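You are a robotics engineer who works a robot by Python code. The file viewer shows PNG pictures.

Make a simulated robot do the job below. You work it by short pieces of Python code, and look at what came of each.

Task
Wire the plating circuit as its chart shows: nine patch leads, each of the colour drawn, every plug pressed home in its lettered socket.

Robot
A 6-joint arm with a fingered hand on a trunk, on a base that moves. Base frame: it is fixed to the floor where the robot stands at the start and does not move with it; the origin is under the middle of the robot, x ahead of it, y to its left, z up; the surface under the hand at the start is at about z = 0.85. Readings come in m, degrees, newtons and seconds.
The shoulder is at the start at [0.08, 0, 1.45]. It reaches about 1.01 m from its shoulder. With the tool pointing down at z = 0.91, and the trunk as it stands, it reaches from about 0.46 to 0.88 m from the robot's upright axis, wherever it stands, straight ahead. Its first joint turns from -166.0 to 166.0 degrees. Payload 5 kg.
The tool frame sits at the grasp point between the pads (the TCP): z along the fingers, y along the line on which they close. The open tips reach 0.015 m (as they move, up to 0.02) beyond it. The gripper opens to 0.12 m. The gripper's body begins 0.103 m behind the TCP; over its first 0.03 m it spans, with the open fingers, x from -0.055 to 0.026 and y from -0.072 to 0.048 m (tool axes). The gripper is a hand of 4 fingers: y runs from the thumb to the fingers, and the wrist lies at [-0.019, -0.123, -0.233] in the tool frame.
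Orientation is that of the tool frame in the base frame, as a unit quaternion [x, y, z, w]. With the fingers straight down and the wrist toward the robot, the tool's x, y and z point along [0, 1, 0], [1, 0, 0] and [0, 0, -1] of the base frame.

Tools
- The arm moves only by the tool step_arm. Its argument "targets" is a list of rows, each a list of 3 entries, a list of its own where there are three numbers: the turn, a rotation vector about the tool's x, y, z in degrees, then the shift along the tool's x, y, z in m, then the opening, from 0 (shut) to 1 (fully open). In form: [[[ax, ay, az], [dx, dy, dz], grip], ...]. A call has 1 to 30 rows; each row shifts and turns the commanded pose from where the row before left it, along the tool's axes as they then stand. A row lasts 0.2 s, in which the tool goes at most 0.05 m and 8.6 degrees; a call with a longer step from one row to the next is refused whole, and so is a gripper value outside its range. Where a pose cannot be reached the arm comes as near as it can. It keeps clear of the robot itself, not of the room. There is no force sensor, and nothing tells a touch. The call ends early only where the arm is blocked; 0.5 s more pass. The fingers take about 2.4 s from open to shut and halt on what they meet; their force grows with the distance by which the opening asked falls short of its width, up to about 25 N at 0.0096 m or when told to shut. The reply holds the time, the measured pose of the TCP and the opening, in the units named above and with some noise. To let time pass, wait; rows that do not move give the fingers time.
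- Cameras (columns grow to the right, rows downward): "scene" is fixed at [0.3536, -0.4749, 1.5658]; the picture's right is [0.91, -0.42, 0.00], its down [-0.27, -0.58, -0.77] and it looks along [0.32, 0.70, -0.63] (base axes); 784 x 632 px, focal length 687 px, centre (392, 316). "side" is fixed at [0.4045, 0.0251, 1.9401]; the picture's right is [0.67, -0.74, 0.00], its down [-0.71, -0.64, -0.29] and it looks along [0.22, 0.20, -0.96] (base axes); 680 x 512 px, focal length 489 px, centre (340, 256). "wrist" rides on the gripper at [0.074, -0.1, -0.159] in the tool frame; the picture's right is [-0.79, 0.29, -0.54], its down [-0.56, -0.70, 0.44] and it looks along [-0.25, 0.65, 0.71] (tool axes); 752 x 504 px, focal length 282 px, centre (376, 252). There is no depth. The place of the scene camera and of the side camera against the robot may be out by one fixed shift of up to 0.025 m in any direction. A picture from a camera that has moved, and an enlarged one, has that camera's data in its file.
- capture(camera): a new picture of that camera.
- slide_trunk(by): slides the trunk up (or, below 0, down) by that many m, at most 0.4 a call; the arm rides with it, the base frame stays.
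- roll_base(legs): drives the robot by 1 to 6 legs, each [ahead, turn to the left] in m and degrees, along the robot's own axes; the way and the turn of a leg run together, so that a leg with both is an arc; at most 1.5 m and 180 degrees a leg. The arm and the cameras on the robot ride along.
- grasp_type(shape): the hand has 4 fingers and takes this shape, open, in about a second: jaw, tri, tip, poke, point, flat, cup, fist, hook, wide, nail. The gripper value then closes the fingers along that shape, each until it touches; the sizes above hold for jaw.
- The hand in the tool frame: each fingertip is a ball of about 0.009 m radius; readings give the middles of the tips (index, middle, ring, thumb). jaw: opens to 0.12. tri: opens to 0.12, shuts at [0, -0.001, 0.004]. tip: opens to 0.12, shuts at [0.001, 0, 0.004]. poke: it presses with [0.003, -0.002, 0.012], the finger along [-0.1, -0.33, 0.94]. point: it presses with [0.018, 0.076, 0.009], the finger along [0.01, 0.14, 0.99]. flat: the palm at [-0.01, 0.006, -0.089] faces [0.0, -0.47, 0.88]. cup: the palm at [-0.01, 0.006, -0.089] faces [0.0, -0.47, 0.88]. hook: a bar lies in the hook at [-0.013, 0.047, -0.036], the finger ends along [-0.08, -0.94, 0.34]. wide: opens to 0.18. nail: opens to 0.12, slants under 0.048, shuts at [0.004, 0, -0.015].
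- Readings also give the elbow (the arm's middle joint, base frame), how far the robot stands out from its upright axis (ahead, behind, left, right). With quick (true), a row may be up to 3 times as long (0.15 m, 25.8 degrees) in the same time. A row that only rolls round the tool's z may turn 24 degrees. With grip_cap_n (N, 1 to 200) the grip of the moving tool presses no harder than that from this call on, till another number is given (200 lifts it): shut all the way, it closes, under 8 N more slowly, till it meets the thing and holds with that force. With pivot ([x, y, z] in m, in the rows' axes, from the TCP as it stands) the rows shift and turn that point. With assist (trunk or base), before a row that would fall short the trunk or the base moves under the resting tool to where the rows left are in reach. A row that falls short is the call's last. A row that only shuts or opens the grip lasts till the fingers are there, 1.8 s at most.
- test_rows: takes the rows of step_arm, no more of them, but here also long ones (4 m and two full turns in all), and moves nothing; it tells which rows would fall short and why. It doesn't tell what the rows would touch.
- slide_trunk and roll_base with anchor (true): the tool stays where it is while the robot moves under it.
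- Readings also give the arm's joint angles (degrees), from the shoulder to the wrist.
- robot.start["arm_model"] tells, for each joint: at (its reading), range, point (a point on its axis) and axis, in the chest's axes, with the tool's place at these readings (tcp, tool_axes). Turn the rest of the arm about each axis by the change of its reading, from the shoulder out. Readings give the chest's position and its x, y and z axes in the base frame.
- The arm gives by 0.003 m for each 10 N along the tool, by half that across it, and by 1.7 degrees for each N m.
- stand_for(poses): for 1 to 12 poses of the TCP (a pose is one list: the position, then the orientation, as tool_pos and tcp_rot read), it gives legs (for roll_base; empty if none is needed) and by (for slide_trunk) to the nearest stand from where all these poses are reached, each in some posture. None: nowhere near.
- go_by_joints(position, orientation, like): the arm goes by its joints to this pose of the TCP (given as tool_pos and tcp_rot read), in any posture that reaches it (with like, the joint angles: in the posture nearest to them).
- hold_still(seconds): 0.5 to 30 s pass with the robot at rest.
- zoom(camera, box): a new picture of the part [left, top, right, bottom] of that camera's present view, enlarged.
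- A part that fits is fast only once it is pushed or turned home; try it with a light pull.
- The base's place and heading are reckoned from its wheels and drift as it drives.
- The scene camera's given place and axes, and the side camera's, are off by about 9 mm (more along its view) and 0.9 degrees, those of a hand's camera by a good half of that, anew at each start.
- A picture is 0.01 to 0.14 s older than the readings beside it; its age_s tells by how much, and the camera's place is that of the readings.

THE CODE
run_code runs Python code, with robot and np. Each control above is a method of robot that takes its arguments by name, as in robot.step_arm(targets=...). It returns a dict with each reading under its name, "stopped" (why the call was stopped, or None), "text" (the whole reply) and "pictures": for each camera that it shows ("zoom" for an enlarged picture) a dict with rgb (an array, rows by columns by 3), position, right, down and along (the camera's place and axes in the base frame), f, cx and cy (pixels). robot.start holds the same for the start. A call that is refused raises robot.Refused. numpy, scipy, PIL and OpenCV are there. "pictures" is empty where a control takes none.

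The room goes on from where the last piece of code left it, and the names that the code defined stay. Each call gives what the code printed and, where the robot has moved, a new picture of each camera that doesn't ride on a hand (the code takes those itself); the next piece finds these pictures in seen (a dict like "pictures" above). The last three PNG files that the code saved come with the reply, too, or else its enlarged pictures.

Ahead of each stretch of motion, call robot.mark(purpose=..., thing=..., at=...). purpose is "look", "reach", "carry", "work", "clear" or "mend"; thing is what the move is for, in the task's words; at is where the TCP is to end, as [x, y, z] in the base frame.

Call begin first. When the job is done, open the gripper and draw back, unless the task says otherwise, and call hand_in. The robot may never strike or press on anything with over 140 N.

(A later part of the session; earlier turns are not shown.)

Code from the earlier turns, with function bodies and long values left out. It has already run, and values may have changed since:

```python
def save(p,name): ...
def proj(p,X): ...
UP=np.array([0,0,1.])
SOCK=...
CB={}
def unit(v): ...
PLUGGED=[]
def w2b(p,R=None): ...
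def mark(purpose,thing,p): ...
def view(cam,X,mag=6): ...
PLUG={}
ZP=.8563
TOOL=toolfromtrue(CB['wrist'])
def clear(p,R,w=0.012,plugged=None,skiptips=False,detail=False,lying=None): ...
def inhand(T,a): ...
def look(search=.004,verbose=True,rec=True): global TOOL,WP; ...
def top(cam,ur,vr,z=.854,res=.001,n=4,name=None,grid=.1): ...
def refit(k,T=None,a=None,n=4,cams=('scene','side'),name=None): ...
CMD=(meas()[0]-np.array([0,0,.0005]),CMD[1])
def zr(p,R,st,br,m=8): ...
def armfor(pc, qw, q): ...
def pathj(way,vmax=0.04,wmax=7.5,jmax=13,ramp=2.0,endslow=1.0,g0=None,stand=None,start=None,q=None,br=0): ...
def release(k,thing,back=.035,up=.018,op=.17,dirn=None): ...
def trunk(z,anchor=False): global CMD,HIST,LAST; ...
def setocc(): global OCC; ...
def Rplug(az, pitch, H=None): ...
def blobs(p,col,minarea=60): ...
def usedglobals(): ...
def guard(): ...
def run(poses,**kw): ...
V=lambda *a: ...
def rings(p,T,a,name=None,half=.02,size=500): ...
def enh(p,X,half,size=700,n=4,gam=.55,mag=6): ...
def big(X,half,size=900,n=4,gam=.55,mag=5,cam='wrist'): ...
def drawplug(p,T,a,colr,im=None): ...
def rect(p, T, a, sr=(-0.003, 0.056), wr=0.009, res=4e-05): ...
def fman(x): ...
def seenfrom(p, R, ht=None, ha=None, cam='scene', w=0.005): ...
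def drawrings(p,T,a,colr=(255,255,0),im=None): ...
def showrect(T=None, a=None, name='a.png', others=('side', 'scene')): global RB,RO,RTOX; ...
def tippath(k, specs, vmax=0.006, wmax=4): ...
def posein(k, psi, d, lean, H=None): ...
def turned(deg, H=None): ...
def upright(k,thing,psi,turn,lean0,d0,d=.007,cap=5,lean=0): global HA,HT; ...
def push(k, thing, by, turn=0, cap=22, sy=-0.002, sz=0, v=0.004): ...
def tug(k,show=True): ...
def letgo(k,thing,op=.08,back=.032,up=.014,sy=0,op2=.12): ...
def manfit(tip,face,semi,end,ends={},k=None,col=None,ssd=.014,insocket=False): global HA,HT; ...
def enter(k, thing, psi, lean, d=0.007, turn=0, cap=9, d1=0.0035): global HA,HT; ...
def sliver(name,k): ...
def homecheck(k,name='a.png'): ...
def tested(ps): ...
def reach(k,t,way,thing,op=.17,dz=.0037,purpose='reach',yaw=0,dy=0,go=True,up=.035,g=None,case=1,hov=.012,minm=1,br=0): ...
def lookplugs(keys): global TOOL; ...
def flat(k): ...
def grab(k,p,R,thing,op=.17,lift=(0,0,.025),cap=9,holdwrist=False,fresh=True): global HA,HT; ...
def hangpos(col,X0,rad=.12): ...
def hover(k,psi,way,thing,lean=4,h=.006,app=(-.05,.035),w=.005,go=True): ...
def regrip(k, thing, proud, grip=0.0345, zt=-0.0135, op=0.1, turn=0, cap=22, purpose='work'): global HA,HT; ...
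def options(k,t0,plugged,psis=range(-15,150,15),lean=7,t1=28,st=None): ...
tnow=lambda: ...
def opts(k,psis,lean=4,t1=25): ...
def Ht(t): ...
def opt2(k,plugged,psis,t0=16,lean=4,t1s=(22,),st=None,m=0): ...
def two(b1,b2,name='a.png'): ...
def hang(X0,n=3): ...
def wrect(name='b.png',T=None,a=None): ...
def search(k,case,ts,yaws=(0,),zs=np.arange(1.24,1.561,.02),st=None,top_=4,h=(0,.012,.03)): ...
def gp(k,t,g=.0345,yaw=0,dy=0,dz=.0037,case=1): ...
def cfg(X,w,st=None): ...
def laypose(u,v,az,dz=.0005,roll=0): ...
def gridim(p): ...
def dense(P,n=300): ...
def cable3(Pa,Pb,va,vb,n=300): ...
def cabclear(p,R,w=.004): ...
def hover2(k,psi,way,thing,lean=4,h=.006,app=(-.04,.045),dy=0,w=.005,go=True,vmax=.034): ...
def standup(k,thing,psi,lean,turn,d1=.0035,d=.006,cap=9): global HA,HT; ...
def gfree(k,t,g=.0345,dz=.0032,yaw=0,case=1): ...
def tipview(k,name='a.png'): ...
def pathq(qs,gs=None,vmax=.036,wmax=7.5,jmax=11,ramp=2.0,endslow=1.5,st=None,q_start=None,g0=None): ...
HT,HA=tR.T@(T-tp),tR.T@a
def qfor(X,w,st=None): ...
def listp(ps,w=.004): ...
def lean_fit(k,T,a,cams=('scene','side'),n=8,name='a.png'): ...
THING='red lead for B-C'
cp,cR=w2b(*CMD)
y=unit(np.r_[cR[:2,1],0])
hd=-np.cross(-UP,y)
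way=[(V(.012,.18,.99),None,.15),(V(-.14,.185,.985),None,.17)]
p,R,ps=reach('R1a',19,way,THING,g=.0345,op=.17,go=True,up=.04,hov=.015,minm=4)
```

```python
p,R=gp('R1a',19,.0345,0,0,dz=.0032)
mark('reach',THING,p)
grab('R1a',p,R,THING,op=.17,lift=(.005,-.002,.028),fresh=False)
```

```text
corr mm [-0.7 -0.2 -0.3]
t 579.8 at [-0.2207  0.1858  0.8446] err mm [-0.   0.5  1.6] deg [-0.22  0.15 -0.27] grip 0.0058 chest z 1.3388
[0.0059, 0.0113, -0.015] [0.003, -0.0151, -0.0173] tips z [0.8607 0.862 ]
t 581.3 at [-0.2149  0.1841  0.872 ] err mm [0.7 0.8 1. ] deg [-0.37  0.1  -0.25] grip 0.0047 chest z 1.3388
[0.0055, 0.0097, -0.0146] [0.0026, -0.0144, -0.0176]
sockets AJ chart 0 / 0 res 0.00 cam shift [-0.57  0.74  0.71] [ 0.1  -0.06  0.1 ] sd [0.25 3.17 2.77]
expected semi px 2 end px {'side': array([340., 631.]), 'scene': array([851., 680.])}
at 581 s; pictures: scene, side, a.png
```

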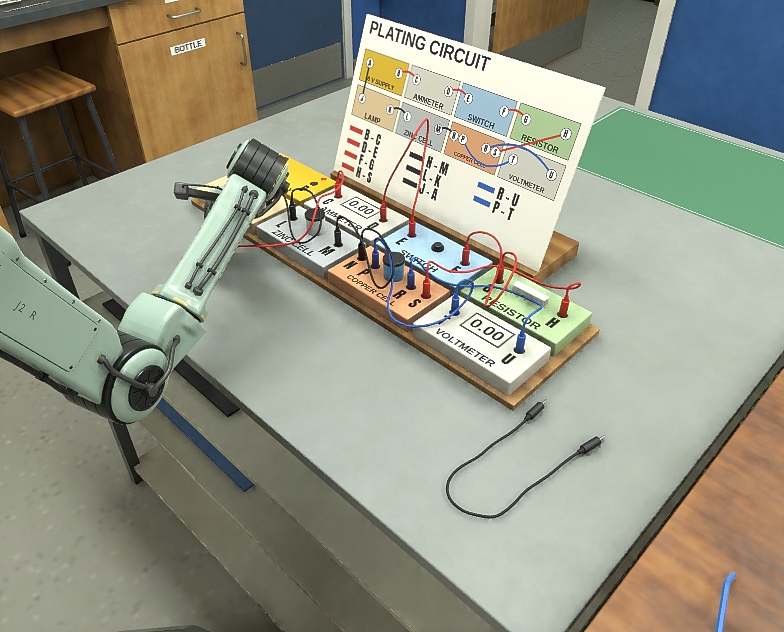

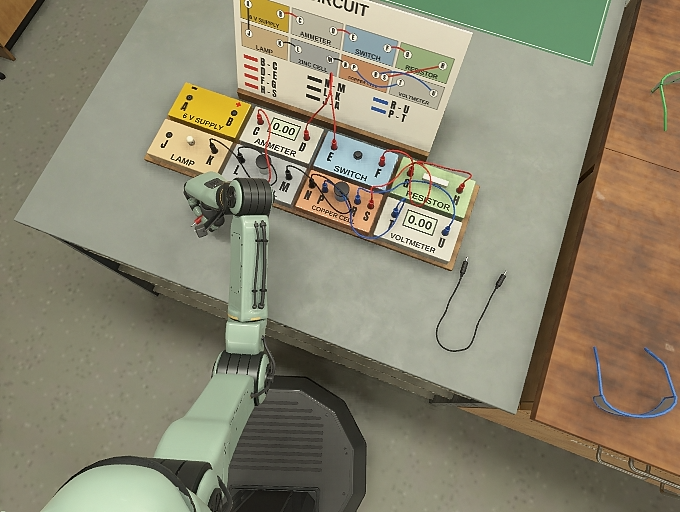

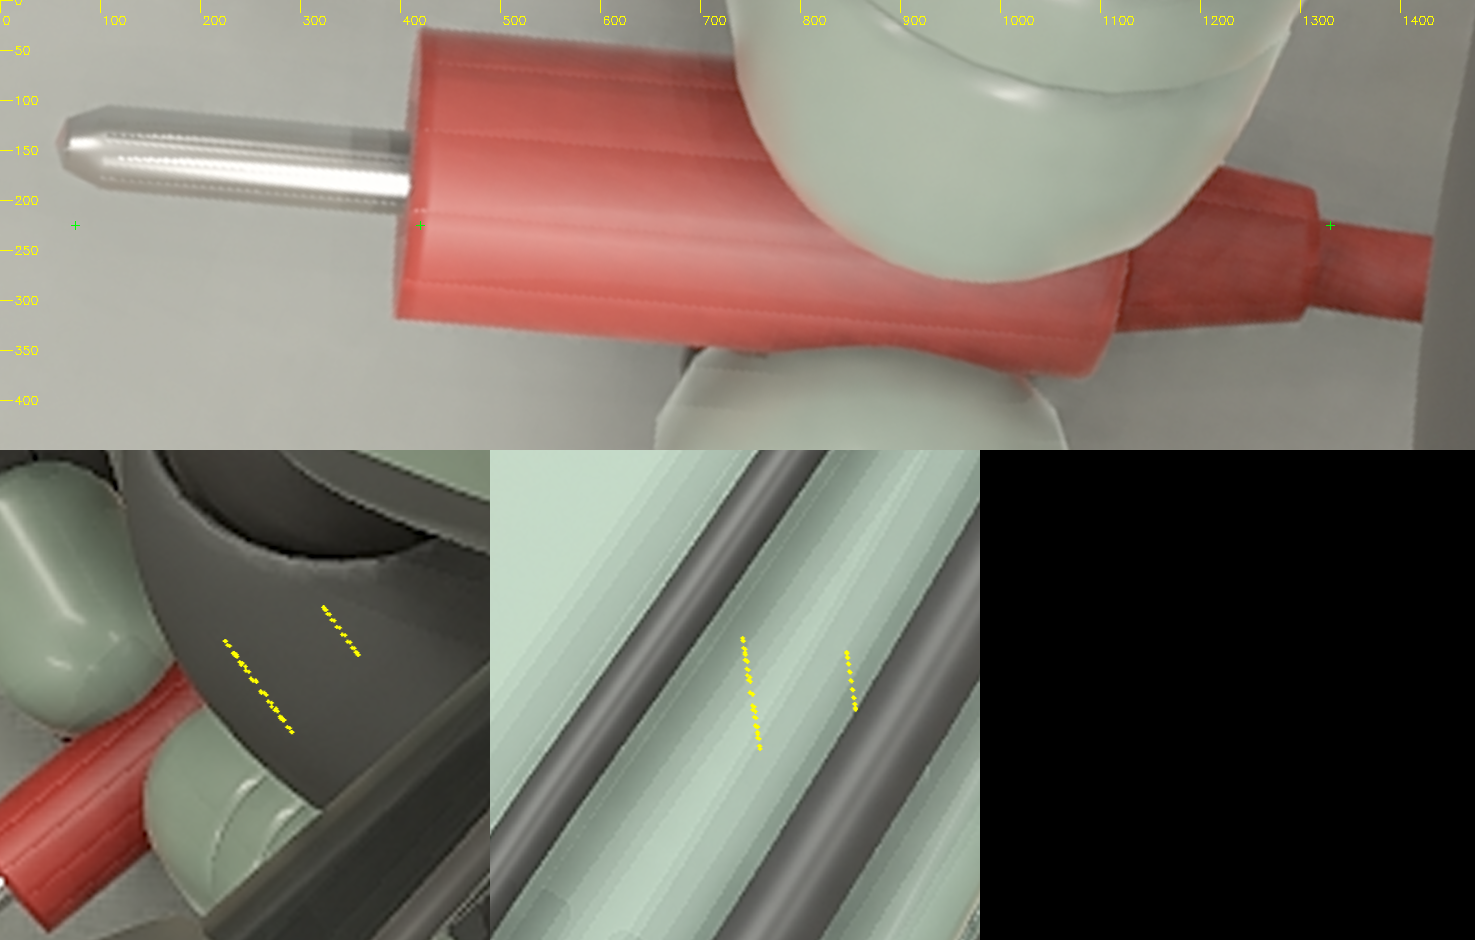

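```python
manfit((57,143),(407,172),3,(1312,254),{})
PLUG.pop('R1a',None)
opts('B',(48,),lean=6,t1=27)
way=[(V(-.17,.19,.965),None,0),(V(-.08,.21,1.025),None,0)]
ps=hover2('B',48,way,THING,lean=6,app=(-.02,.055),go=False)
hover2('B',48,way,THING,lean=6,app=(-.02,.055));save(WP,'b.png')
```

```text
res max 0.4 [] in hand [ 0.0351 -0.0049 -0.001 ] [ 0.9367 -0.0826  0.3402] t=20.0 tips [12.2 13.2] sd [0.3 0.4 0.8] 
48 [(0.022, 'mod', 'thumb'), (0.0238, 'pK', 'thumb')] [(0.0173, 'pK', 'thumb'), (0.019, 'lamp', 'palm')] 44 43
rows 20 margin 20 maxdq 9 elbow z 0.95 clear (0.0289, 'pK', 'thumb', 19) q_end [-17.  37.   0.  60. -57. -45. -10.]
0 [-0.246  0.196  0.887] (0.0319, 'table', 'thumb') {}
1 [-0.242  0.198  0.898] (0.0455, 'table', 'thumb') {}
2 [-0.235  0.2    0.914] (0.0649, 'table', 'thumb') {}
3 [-0.224  0.203  0.932] (0.0848, 'mod', 'ring') {}
4 [-0.21   0.207  0.949] (0.0998, 'mod', 'index') {}
5 [-0.191  0.212  0.967] (0.1071, 'mod', 'index') {}
6 [-0.167  0.218  0.985] (0.1079, 'pK', 'index') {}
7 [-0.139  0.225  1.001] (0.1059, 'pK', 'index') {}
8 [-0.107  0.232  1.009] (0.1011, 'pK', 'thumb') {}
9 [-0.073  0.238  1.004] (0.0887, 'pK', 'thumb') {}
10 [-0.039  0.242  0.995] (0.0775, 'pK', 'thumb') {}
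11 [-0.007  0.244  0.983] (0.0703, 'pK', 'thumb') {}
12 [0.02  0.245 0.97 ] (0.0703, 'pK', 'thumb') {}
13 [0.037 0.244 0.957] (0.0674, 'pK', 'thumb') {}
14 [0.045 0.24  0.943] (0.0579, 'pK', 'thumb') {}
15 [0.049 0.232 0.928] (0.0478, 'pK', 'thumb') {}
16 [0.052 0.227 0.915] (0.0395, 'pK', 'thumb') {}
17 [0.054 0.225 0.905] (0.0338, 'pK', 'thumb') {}
18 [0.055 0.225 0.899] (0.0302, 'pK', 'thumb') {}
19 [0.055 0.225 0.896] (0.0289, 'pK', 'thumb') {}
rows 20 margin 20 maxdq 9 elbow z 0.95 clear (0.0289, 'pK', 'thumb', 19) q_end [-17.  37.   0.  60. -57. -45. -10.]
t 585.8 at [0.0695 0.2152 0.9286] err mm [ 0.9 -0.6  0.8] deg [-0.5  -0.   -0.04] grip 0.0046 chest z 1.3388
sockets - chart 35 / 35 res 0.22 cam shift [-0.06  0.49  1.66] [-0.05 -0.   -0.  ] sd [0.22 0.28 0.3 ]
expected semi px 3 end px {'side': array([232., 623.]), 'scene': array([739., 591.])}
at 586 s; pictures: scene, side, a.png, b.png
```

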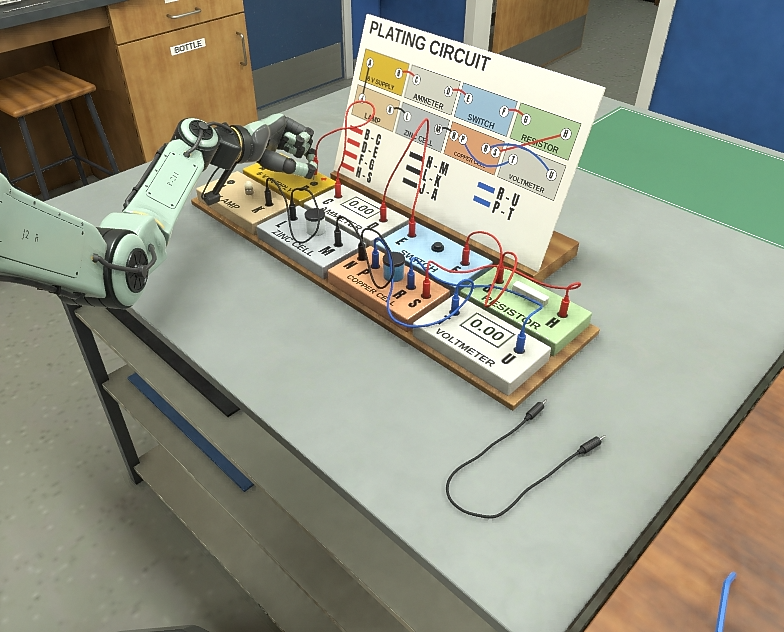

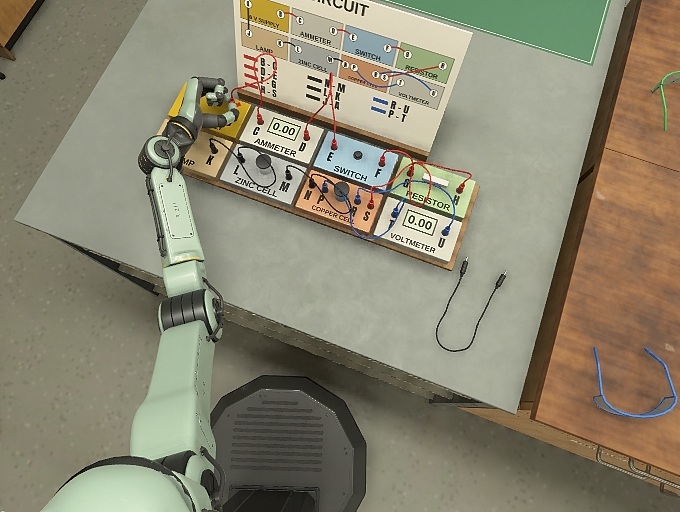

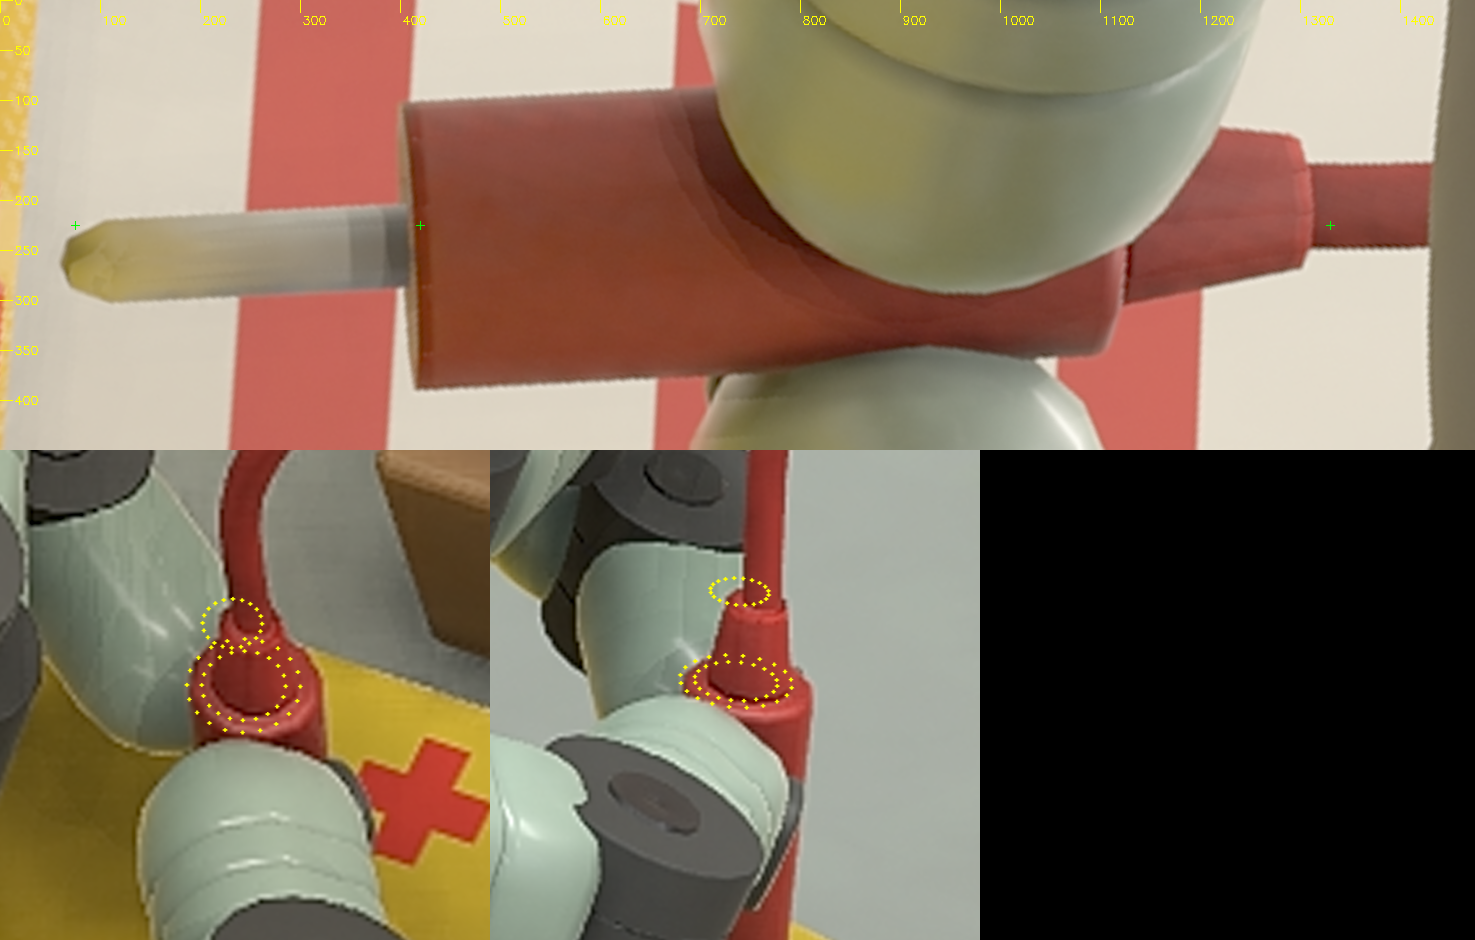

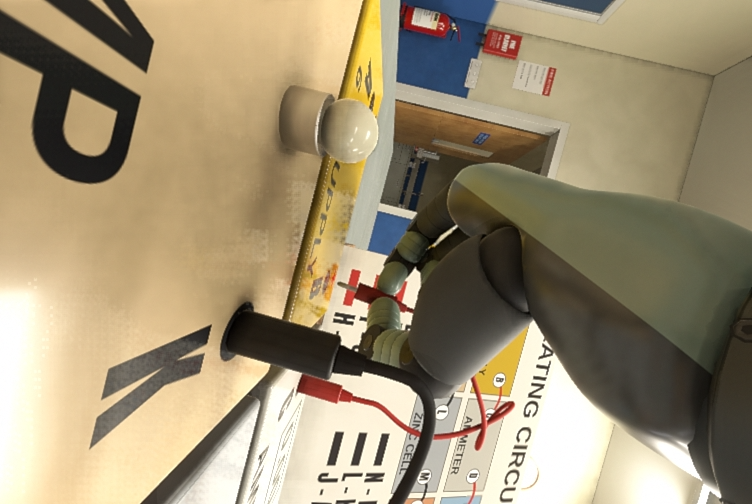

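```python
manfit((62,263),(409,246),8,(1305,200),{'side':(249,629),'scene':(756,605)},k='B',col='R')
OCC=None;tipview('B')
```

```text
res max 1.6 [17, 27] in hand [ 0.0361 -0.0041 -0.0022] [ 0.9567 -0.0587  0.2852] t=16.6 tips [12.3 13.4] sd [0.4 0.1 0.1] ('rel', array([0.48, 1.63, 7.24]), 'lean', array([-6. ,  7.1]))
at 586 s; pictures: a.png
```

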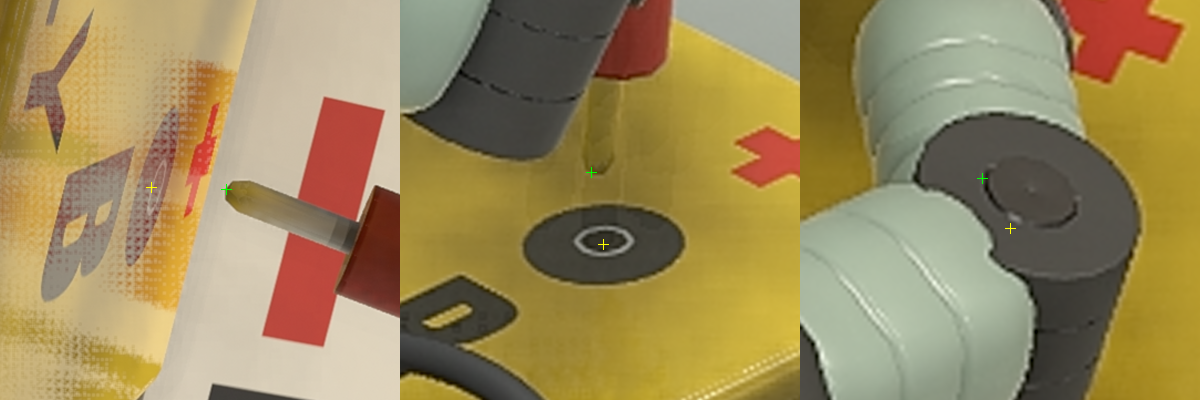

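```python
def tipfix(k,dx,cam='scene'):
    # dx: px by which the tip is seen right of its mark in the tipview pane (less the socket's own offset)
    global HT,HA
    pp=big(SOCK[k]+UP*.005,.02,400,n=1,gam=.8,mag=6,cam=cam);T,a=TOOL[0]+TOOL[1]@HT,TOOL[1]@HA;d=unit(T-CB['wrist']['position'])
    s=dx/((proj(pp,T+d*.001)-proj(pp,T))[0])*.001;E=T-a*.05;T2=T+d*s;E2=E+d*s*.3;HT,HA=inhand(T2,unit(T2-E2));print('shift mm %.2f'%(s*1e3),'rel',np.round((T2-SOCK[k])*1e3,2),'t %.1f'%tnow())
tipfix('B',7)
enter('B',THING,48,7,d=.006,turn=26.5-tnow(),d1=.0035)
```

```text
shift mm 0.82 rel [1.27 1.5  7.12] t 17.2
rows 7 margin 43 maxdq 2 elbow z 1.03 clear (0.0187, 'mod', 'thumb', 6) q_end [-18.  37.   0.  59. -56. -45. -11.]
t 587.6 at [0.0639 0.2194 0.9176] err mm [-0.3  1.   2.7] deg [ 0.29 -0.04 -0.16] grip 0.0045 chest z 1.3388
give mm 1.9 [0.0055, 0.0104, -0.0142] [0.0026, -0.0144, -0.0176]
sockets - chart 30 / 30 res 0.27 cam shift [-0.78  0.76  0.01] [-0.07  0.01 -0.04] sd [0.24 0.41 0.38]
rel if unslipped [-0.39  1.   -4.89] [-0.   0.5]
expected semi px -21 end px {'side': array([221., 629.]), 'scene': array([727., 592.])}
at 588 s; pictures: scene, side, a.png
```

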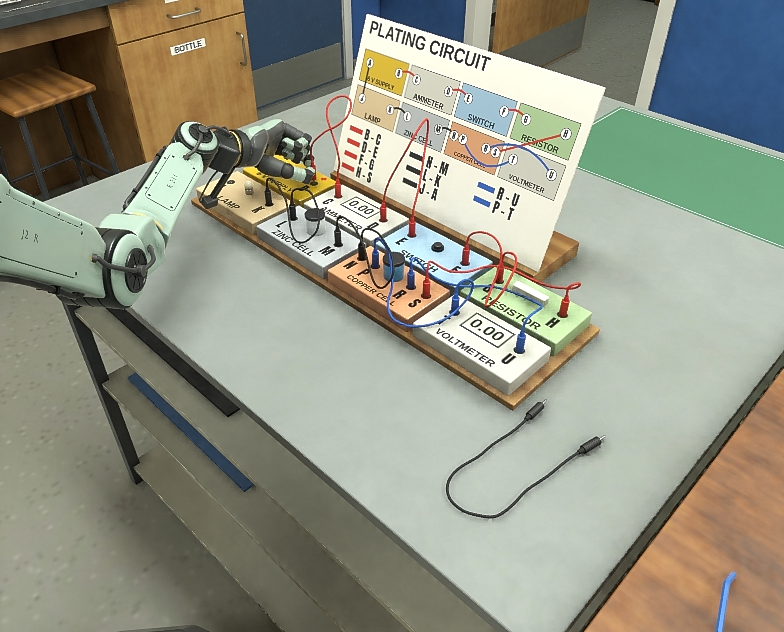

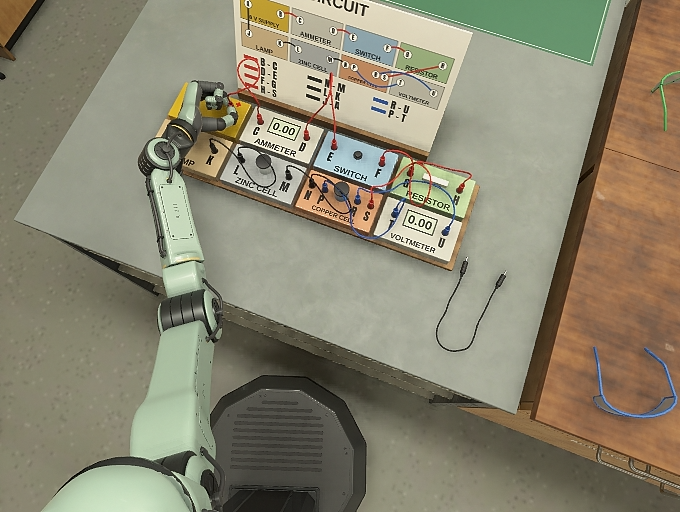

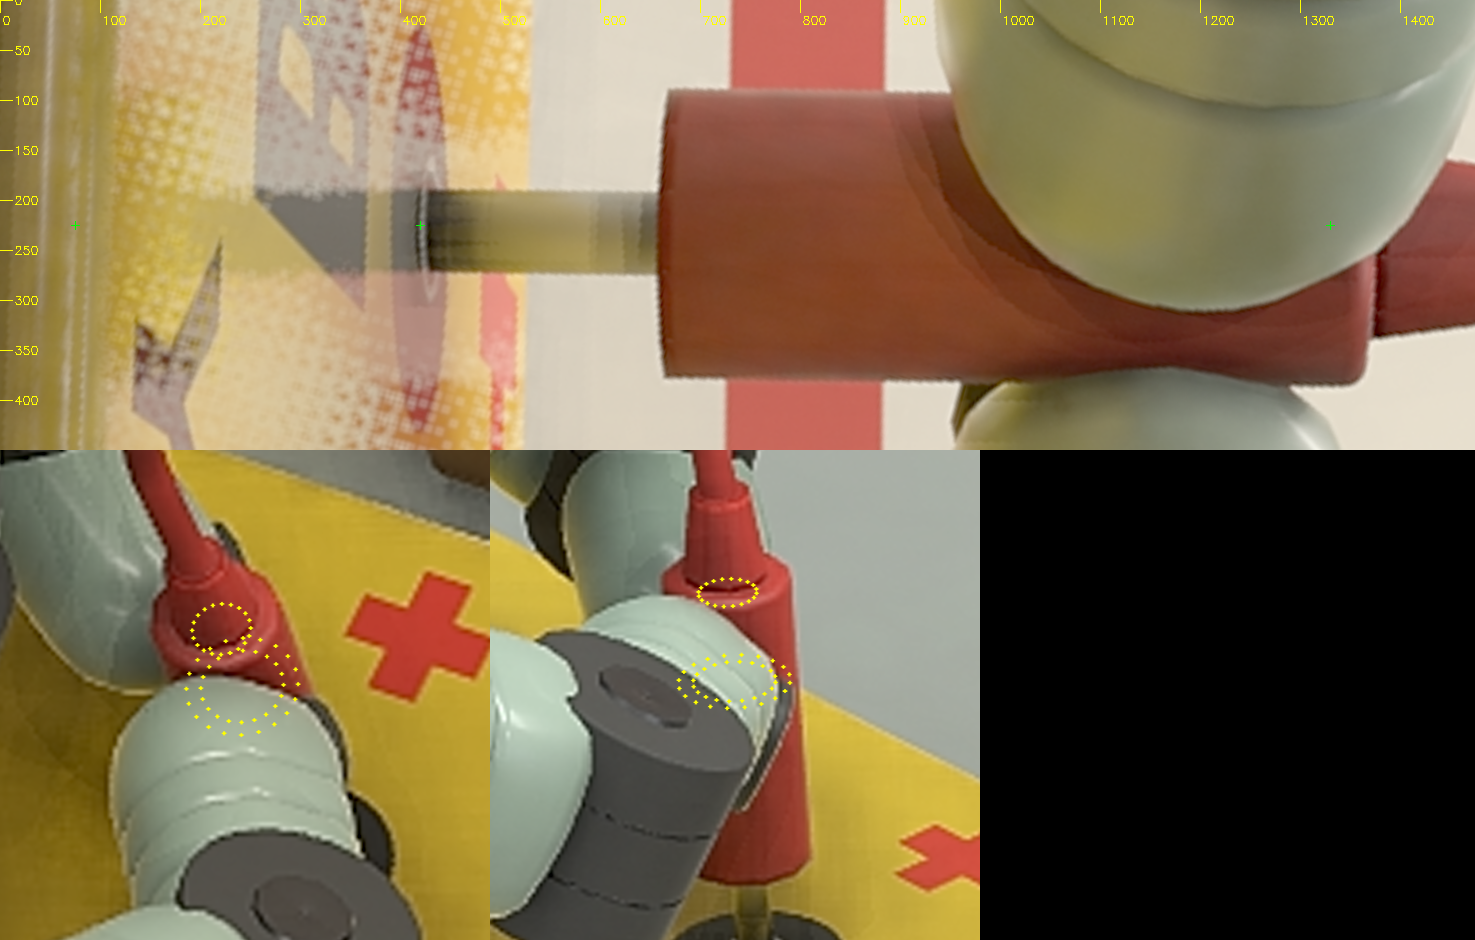

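```python
push('B',THING,.016,turn=2,sy=-.0018,sz=0)
look();showrect(SOCK['B']-UP*.0138,-UP)
```

```text
rows 7 margin 43 maxdq 0 elbow z 1.03 clear (0.0029, 'mod', 'thumb', 6) q_end [-17.  36.   0.  58. -54. -44. -10.]
cam []
t 589.3 at [0.0626 0.2185 0.9056] err mm [-0.4  1.3  7.1] deg [ 0.09 -0.41  0.03] grip 0.0039 chest z 1.3391
give mm 4.4 [0.0044, 0.0096, -0.0141] [0.0033, -0.0129, -0.0171]
sockets - chart 24 / 24 res 0.21 cam shift [0.11 0.23 1.92] [-0.06  0.07 -0.04] sd [0.26 0.44 0.38]
expected semi px -16 end px {'side': array([221., 629.]), 'scene': array([727., 592.])}
at 589 s; pictures: scene, side, a.png
```

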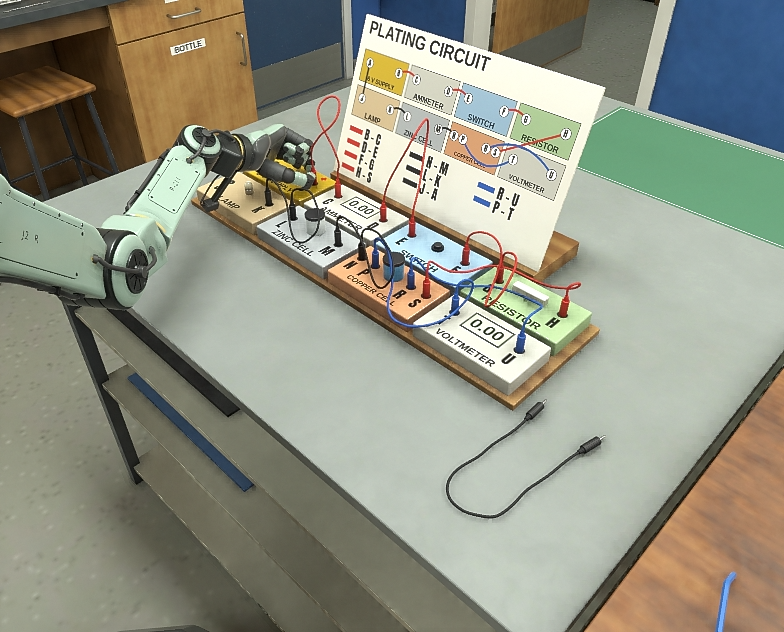

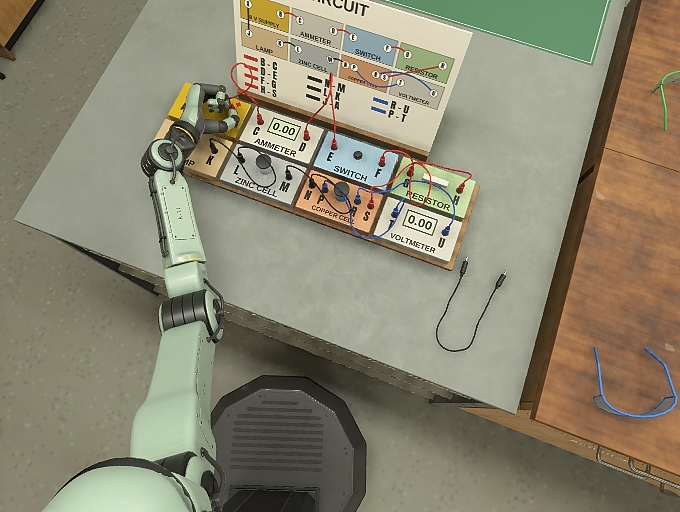

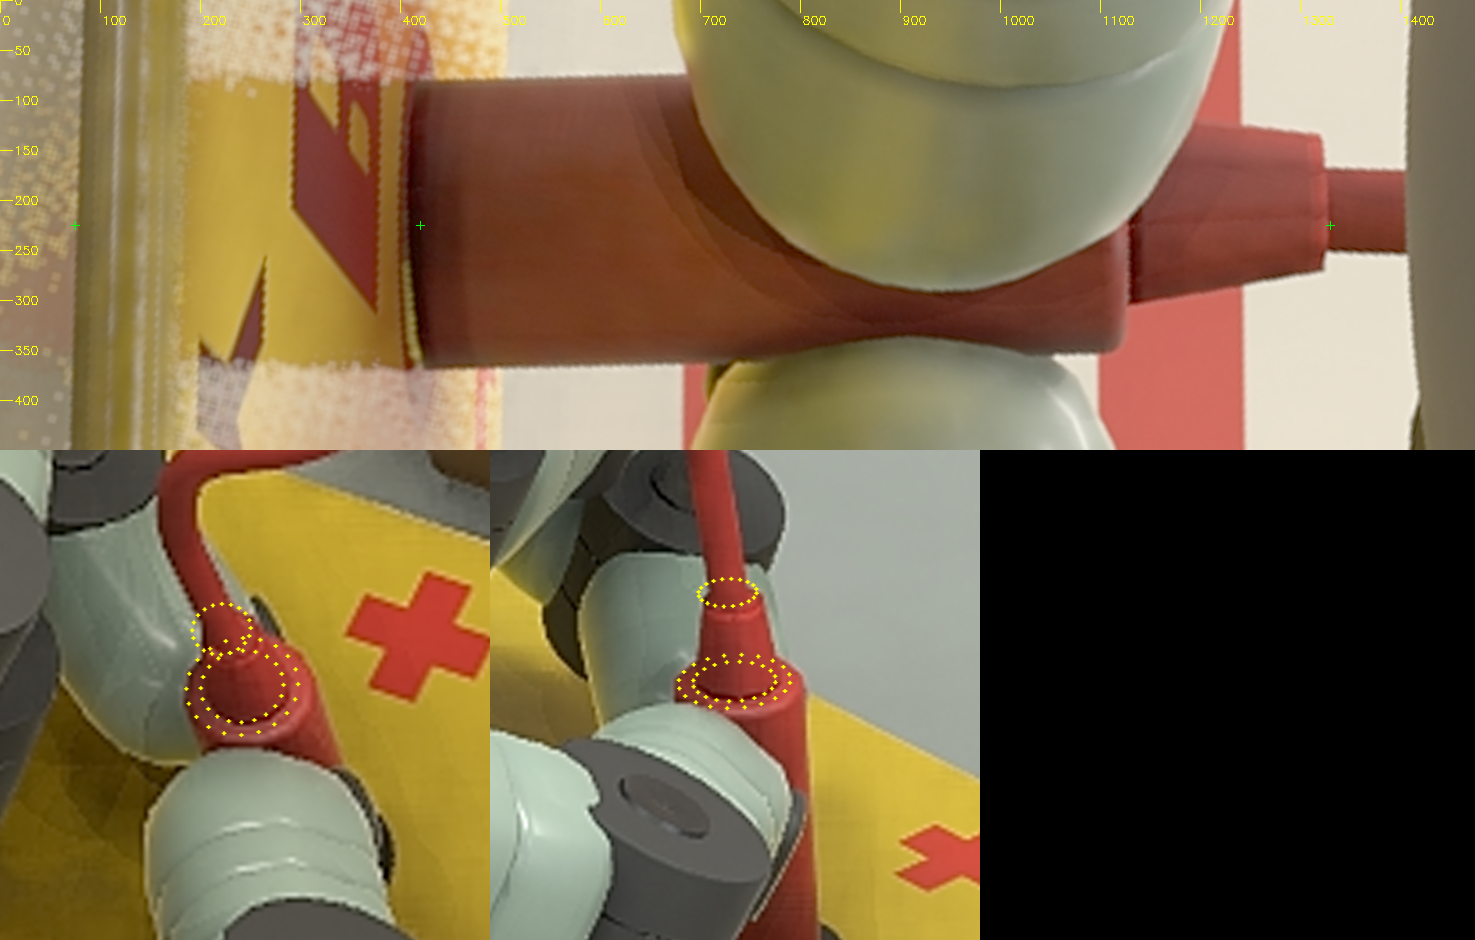

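```python
tug('B',show=False);homecheck('B')
import inspect
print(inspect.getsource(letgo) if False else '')
```

```text
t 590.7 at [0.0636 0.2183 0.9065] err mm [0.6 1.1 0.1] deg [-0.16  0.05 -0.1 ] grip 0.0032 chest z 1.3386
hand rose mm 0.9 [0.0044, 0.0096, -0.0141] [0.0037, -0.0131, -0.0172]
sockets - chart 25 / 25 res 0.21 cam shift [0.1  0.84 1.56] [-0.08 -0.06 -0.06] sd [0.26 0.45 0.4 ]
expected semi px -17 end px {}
at 591 s; pictures: scene, side, a.png
```

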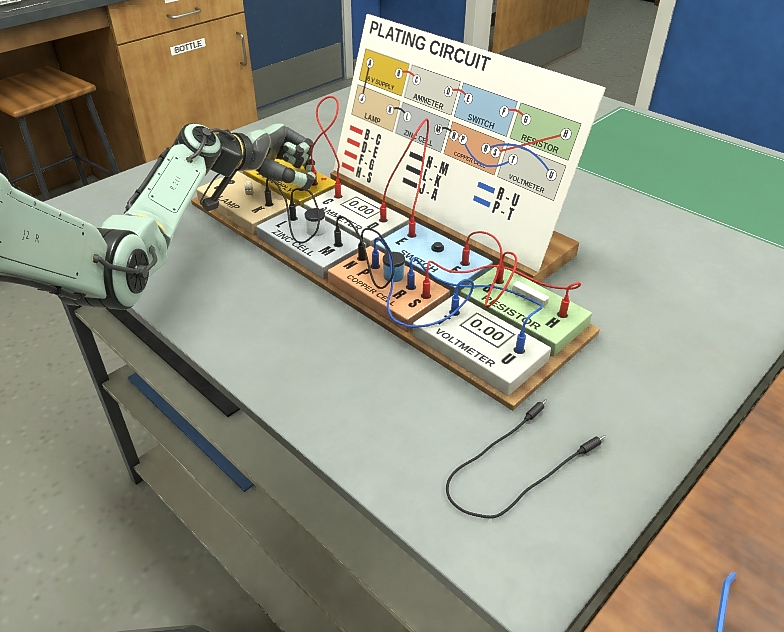

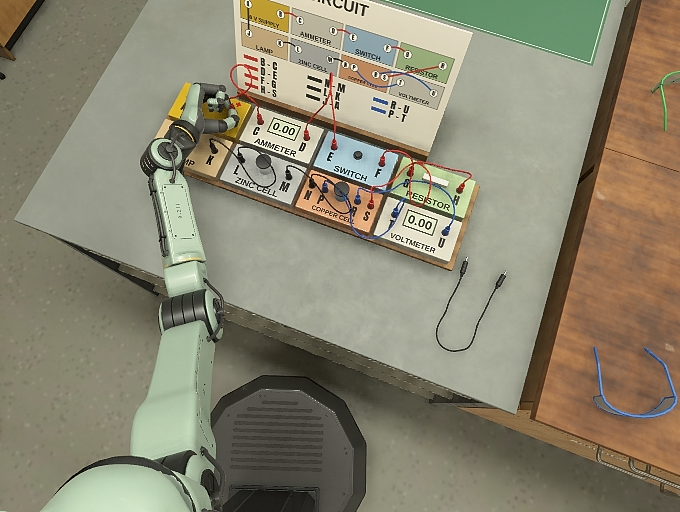

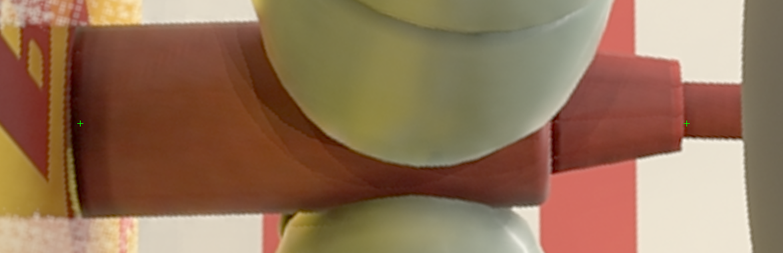

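```python
z1=robot.zoom(camera='scene',box=[250,80,390,220])['pictures']['zoom']['rgb']
z2=robot.zoom(camera='side',box=[170,40,290,160])['pictures']['zoom']['rgb']
from PIL import Image
import cv2
a=cv2.resize(z1,(700,700));b=cv2.resize(z2,(700,700))
Image.fromarray(np.hstack([a,b])).save('a.png')
```

```text
at 591 s; pictures: a.png
```

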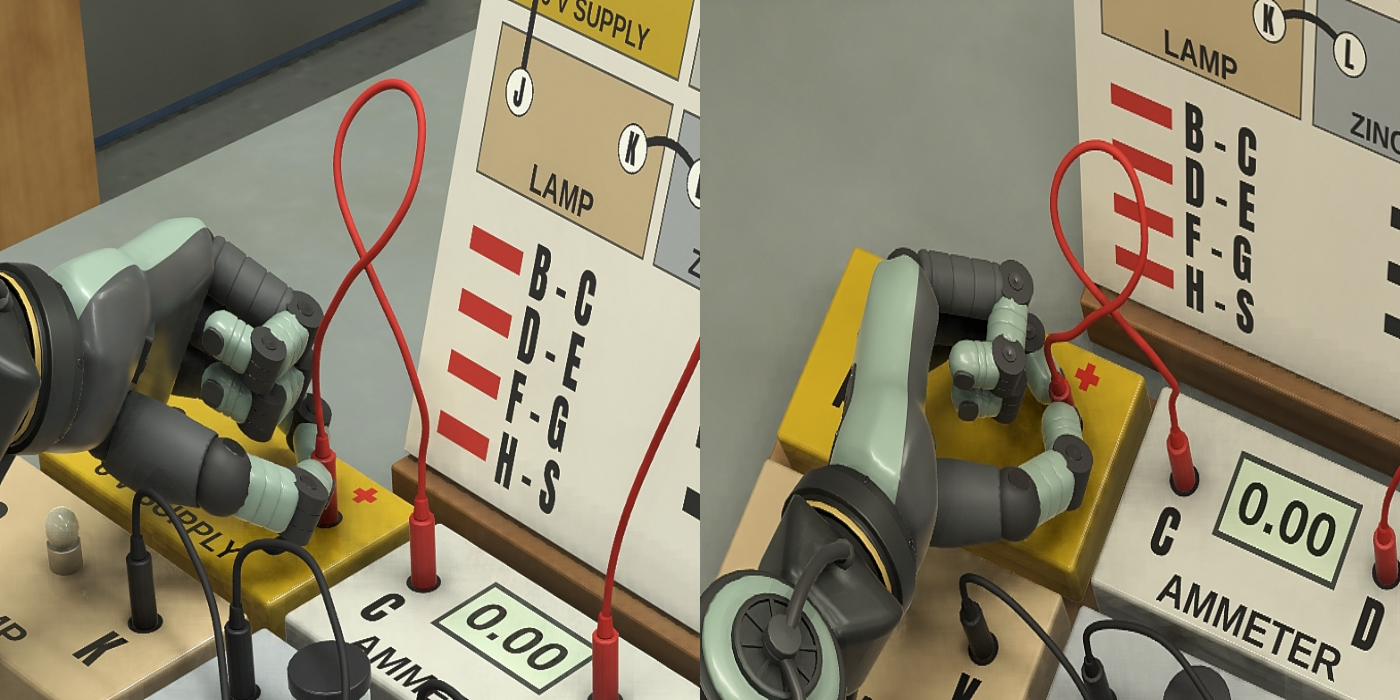

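```python
letgo('B',THING,op=.09,back=.03,up=.036,op2=.13)
PLUGGED.append('B');print(PLUGGED)
OCC=None
print([k for k in PLUG])
for k in ['K3a','K3b']:
    print(k, PLUG[k])
```

```text
rows 5 margin 45 maxdq 2 elbow z 1.03 clear (0.0132, 'mod', 'thumb', 0) q_end [-20.  35.   0.  67. -50. -51. -16.]
t 593.1 at [0.042  0.2369 0.9433] err mm [ 1.4 -0.3  0.8] deg [-0.07 -0.01 -0.05] grip 0.0147 chest z 1.3387
['L', 'K', 'R', 'U', 'S', 'H', 'T', 'P', 'N', 'M', 'G', 'F', 'E', 'D', 'C', 'B']
['K3a', 'K3b']
K3a (array([-0.0785, -0.4122,  0.8563]), array([ 0.9993,  0.035 , -0.0123]))
K3b (array([-0.0726, -0.5078,  0.8565]), array([ 0.9637, -0.2669, -0.0047]))
at 593 s; pictures: scene, side
```

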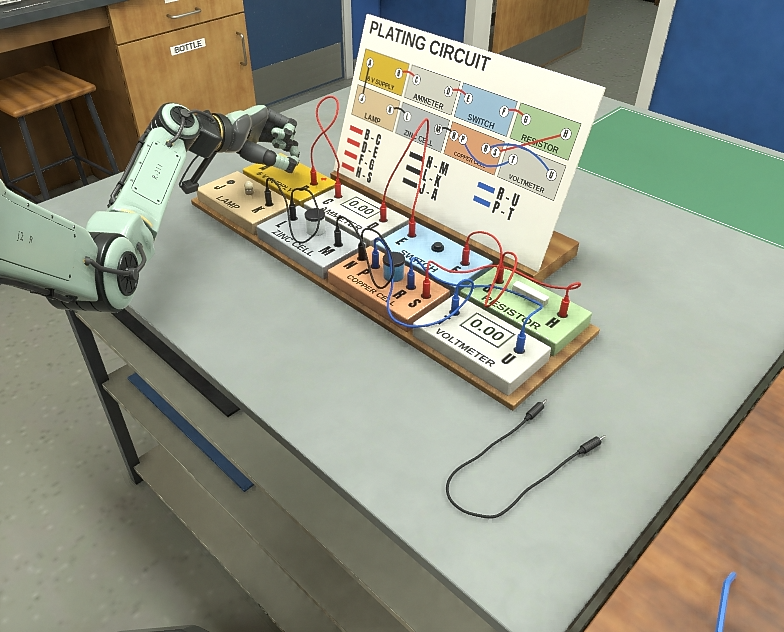

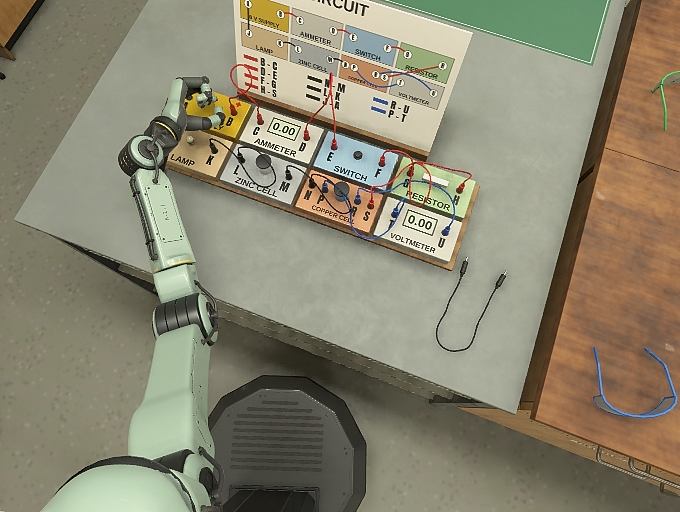

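```python
OCC=None
refit('K3b');refit('K3a')
for k in ['K3a','K3b']: print(k,PLUG[k])
```

```text
K3b energy [np.float64(70.9), np.float64(70.9), np.float64(70.9), np.float64(70.9), np.float64(28.7)] tip spread mm [0. 0. 0.]
plug tip [-0.0779 -0.5052  0.8563] axis [ 0.9774 -0.2114 -0.0106] inl [58, 54] sd mm [0.04 0.02 0.05]
K3a energy [np.float64(67.7), np.float64(67.7), np.float64(67.4), np.float64(67.4), np.float64(67.4)] tip spread mm [0.   0.01 0.01]
plug tip [-0.0782 -0.413   0.8563] axis [ 0.9999  0.0138 -0.0084] inl [56, 51] sd mm [0.04 0.02 0.05]
K3a (array([-0.0782, -0.413 ,  0.8563]), array([ 0.9999,  0.0138, -0.0084]))
K3b (array([-0.0779, -0.5052,  0.8563]), array([ 0.9774, -0.2114, -0.0106]))
<lambda> (*a)
at 593 s; pictures: 4838_zoom.png, 4839_zoom.png, 4840_zoom.png
```

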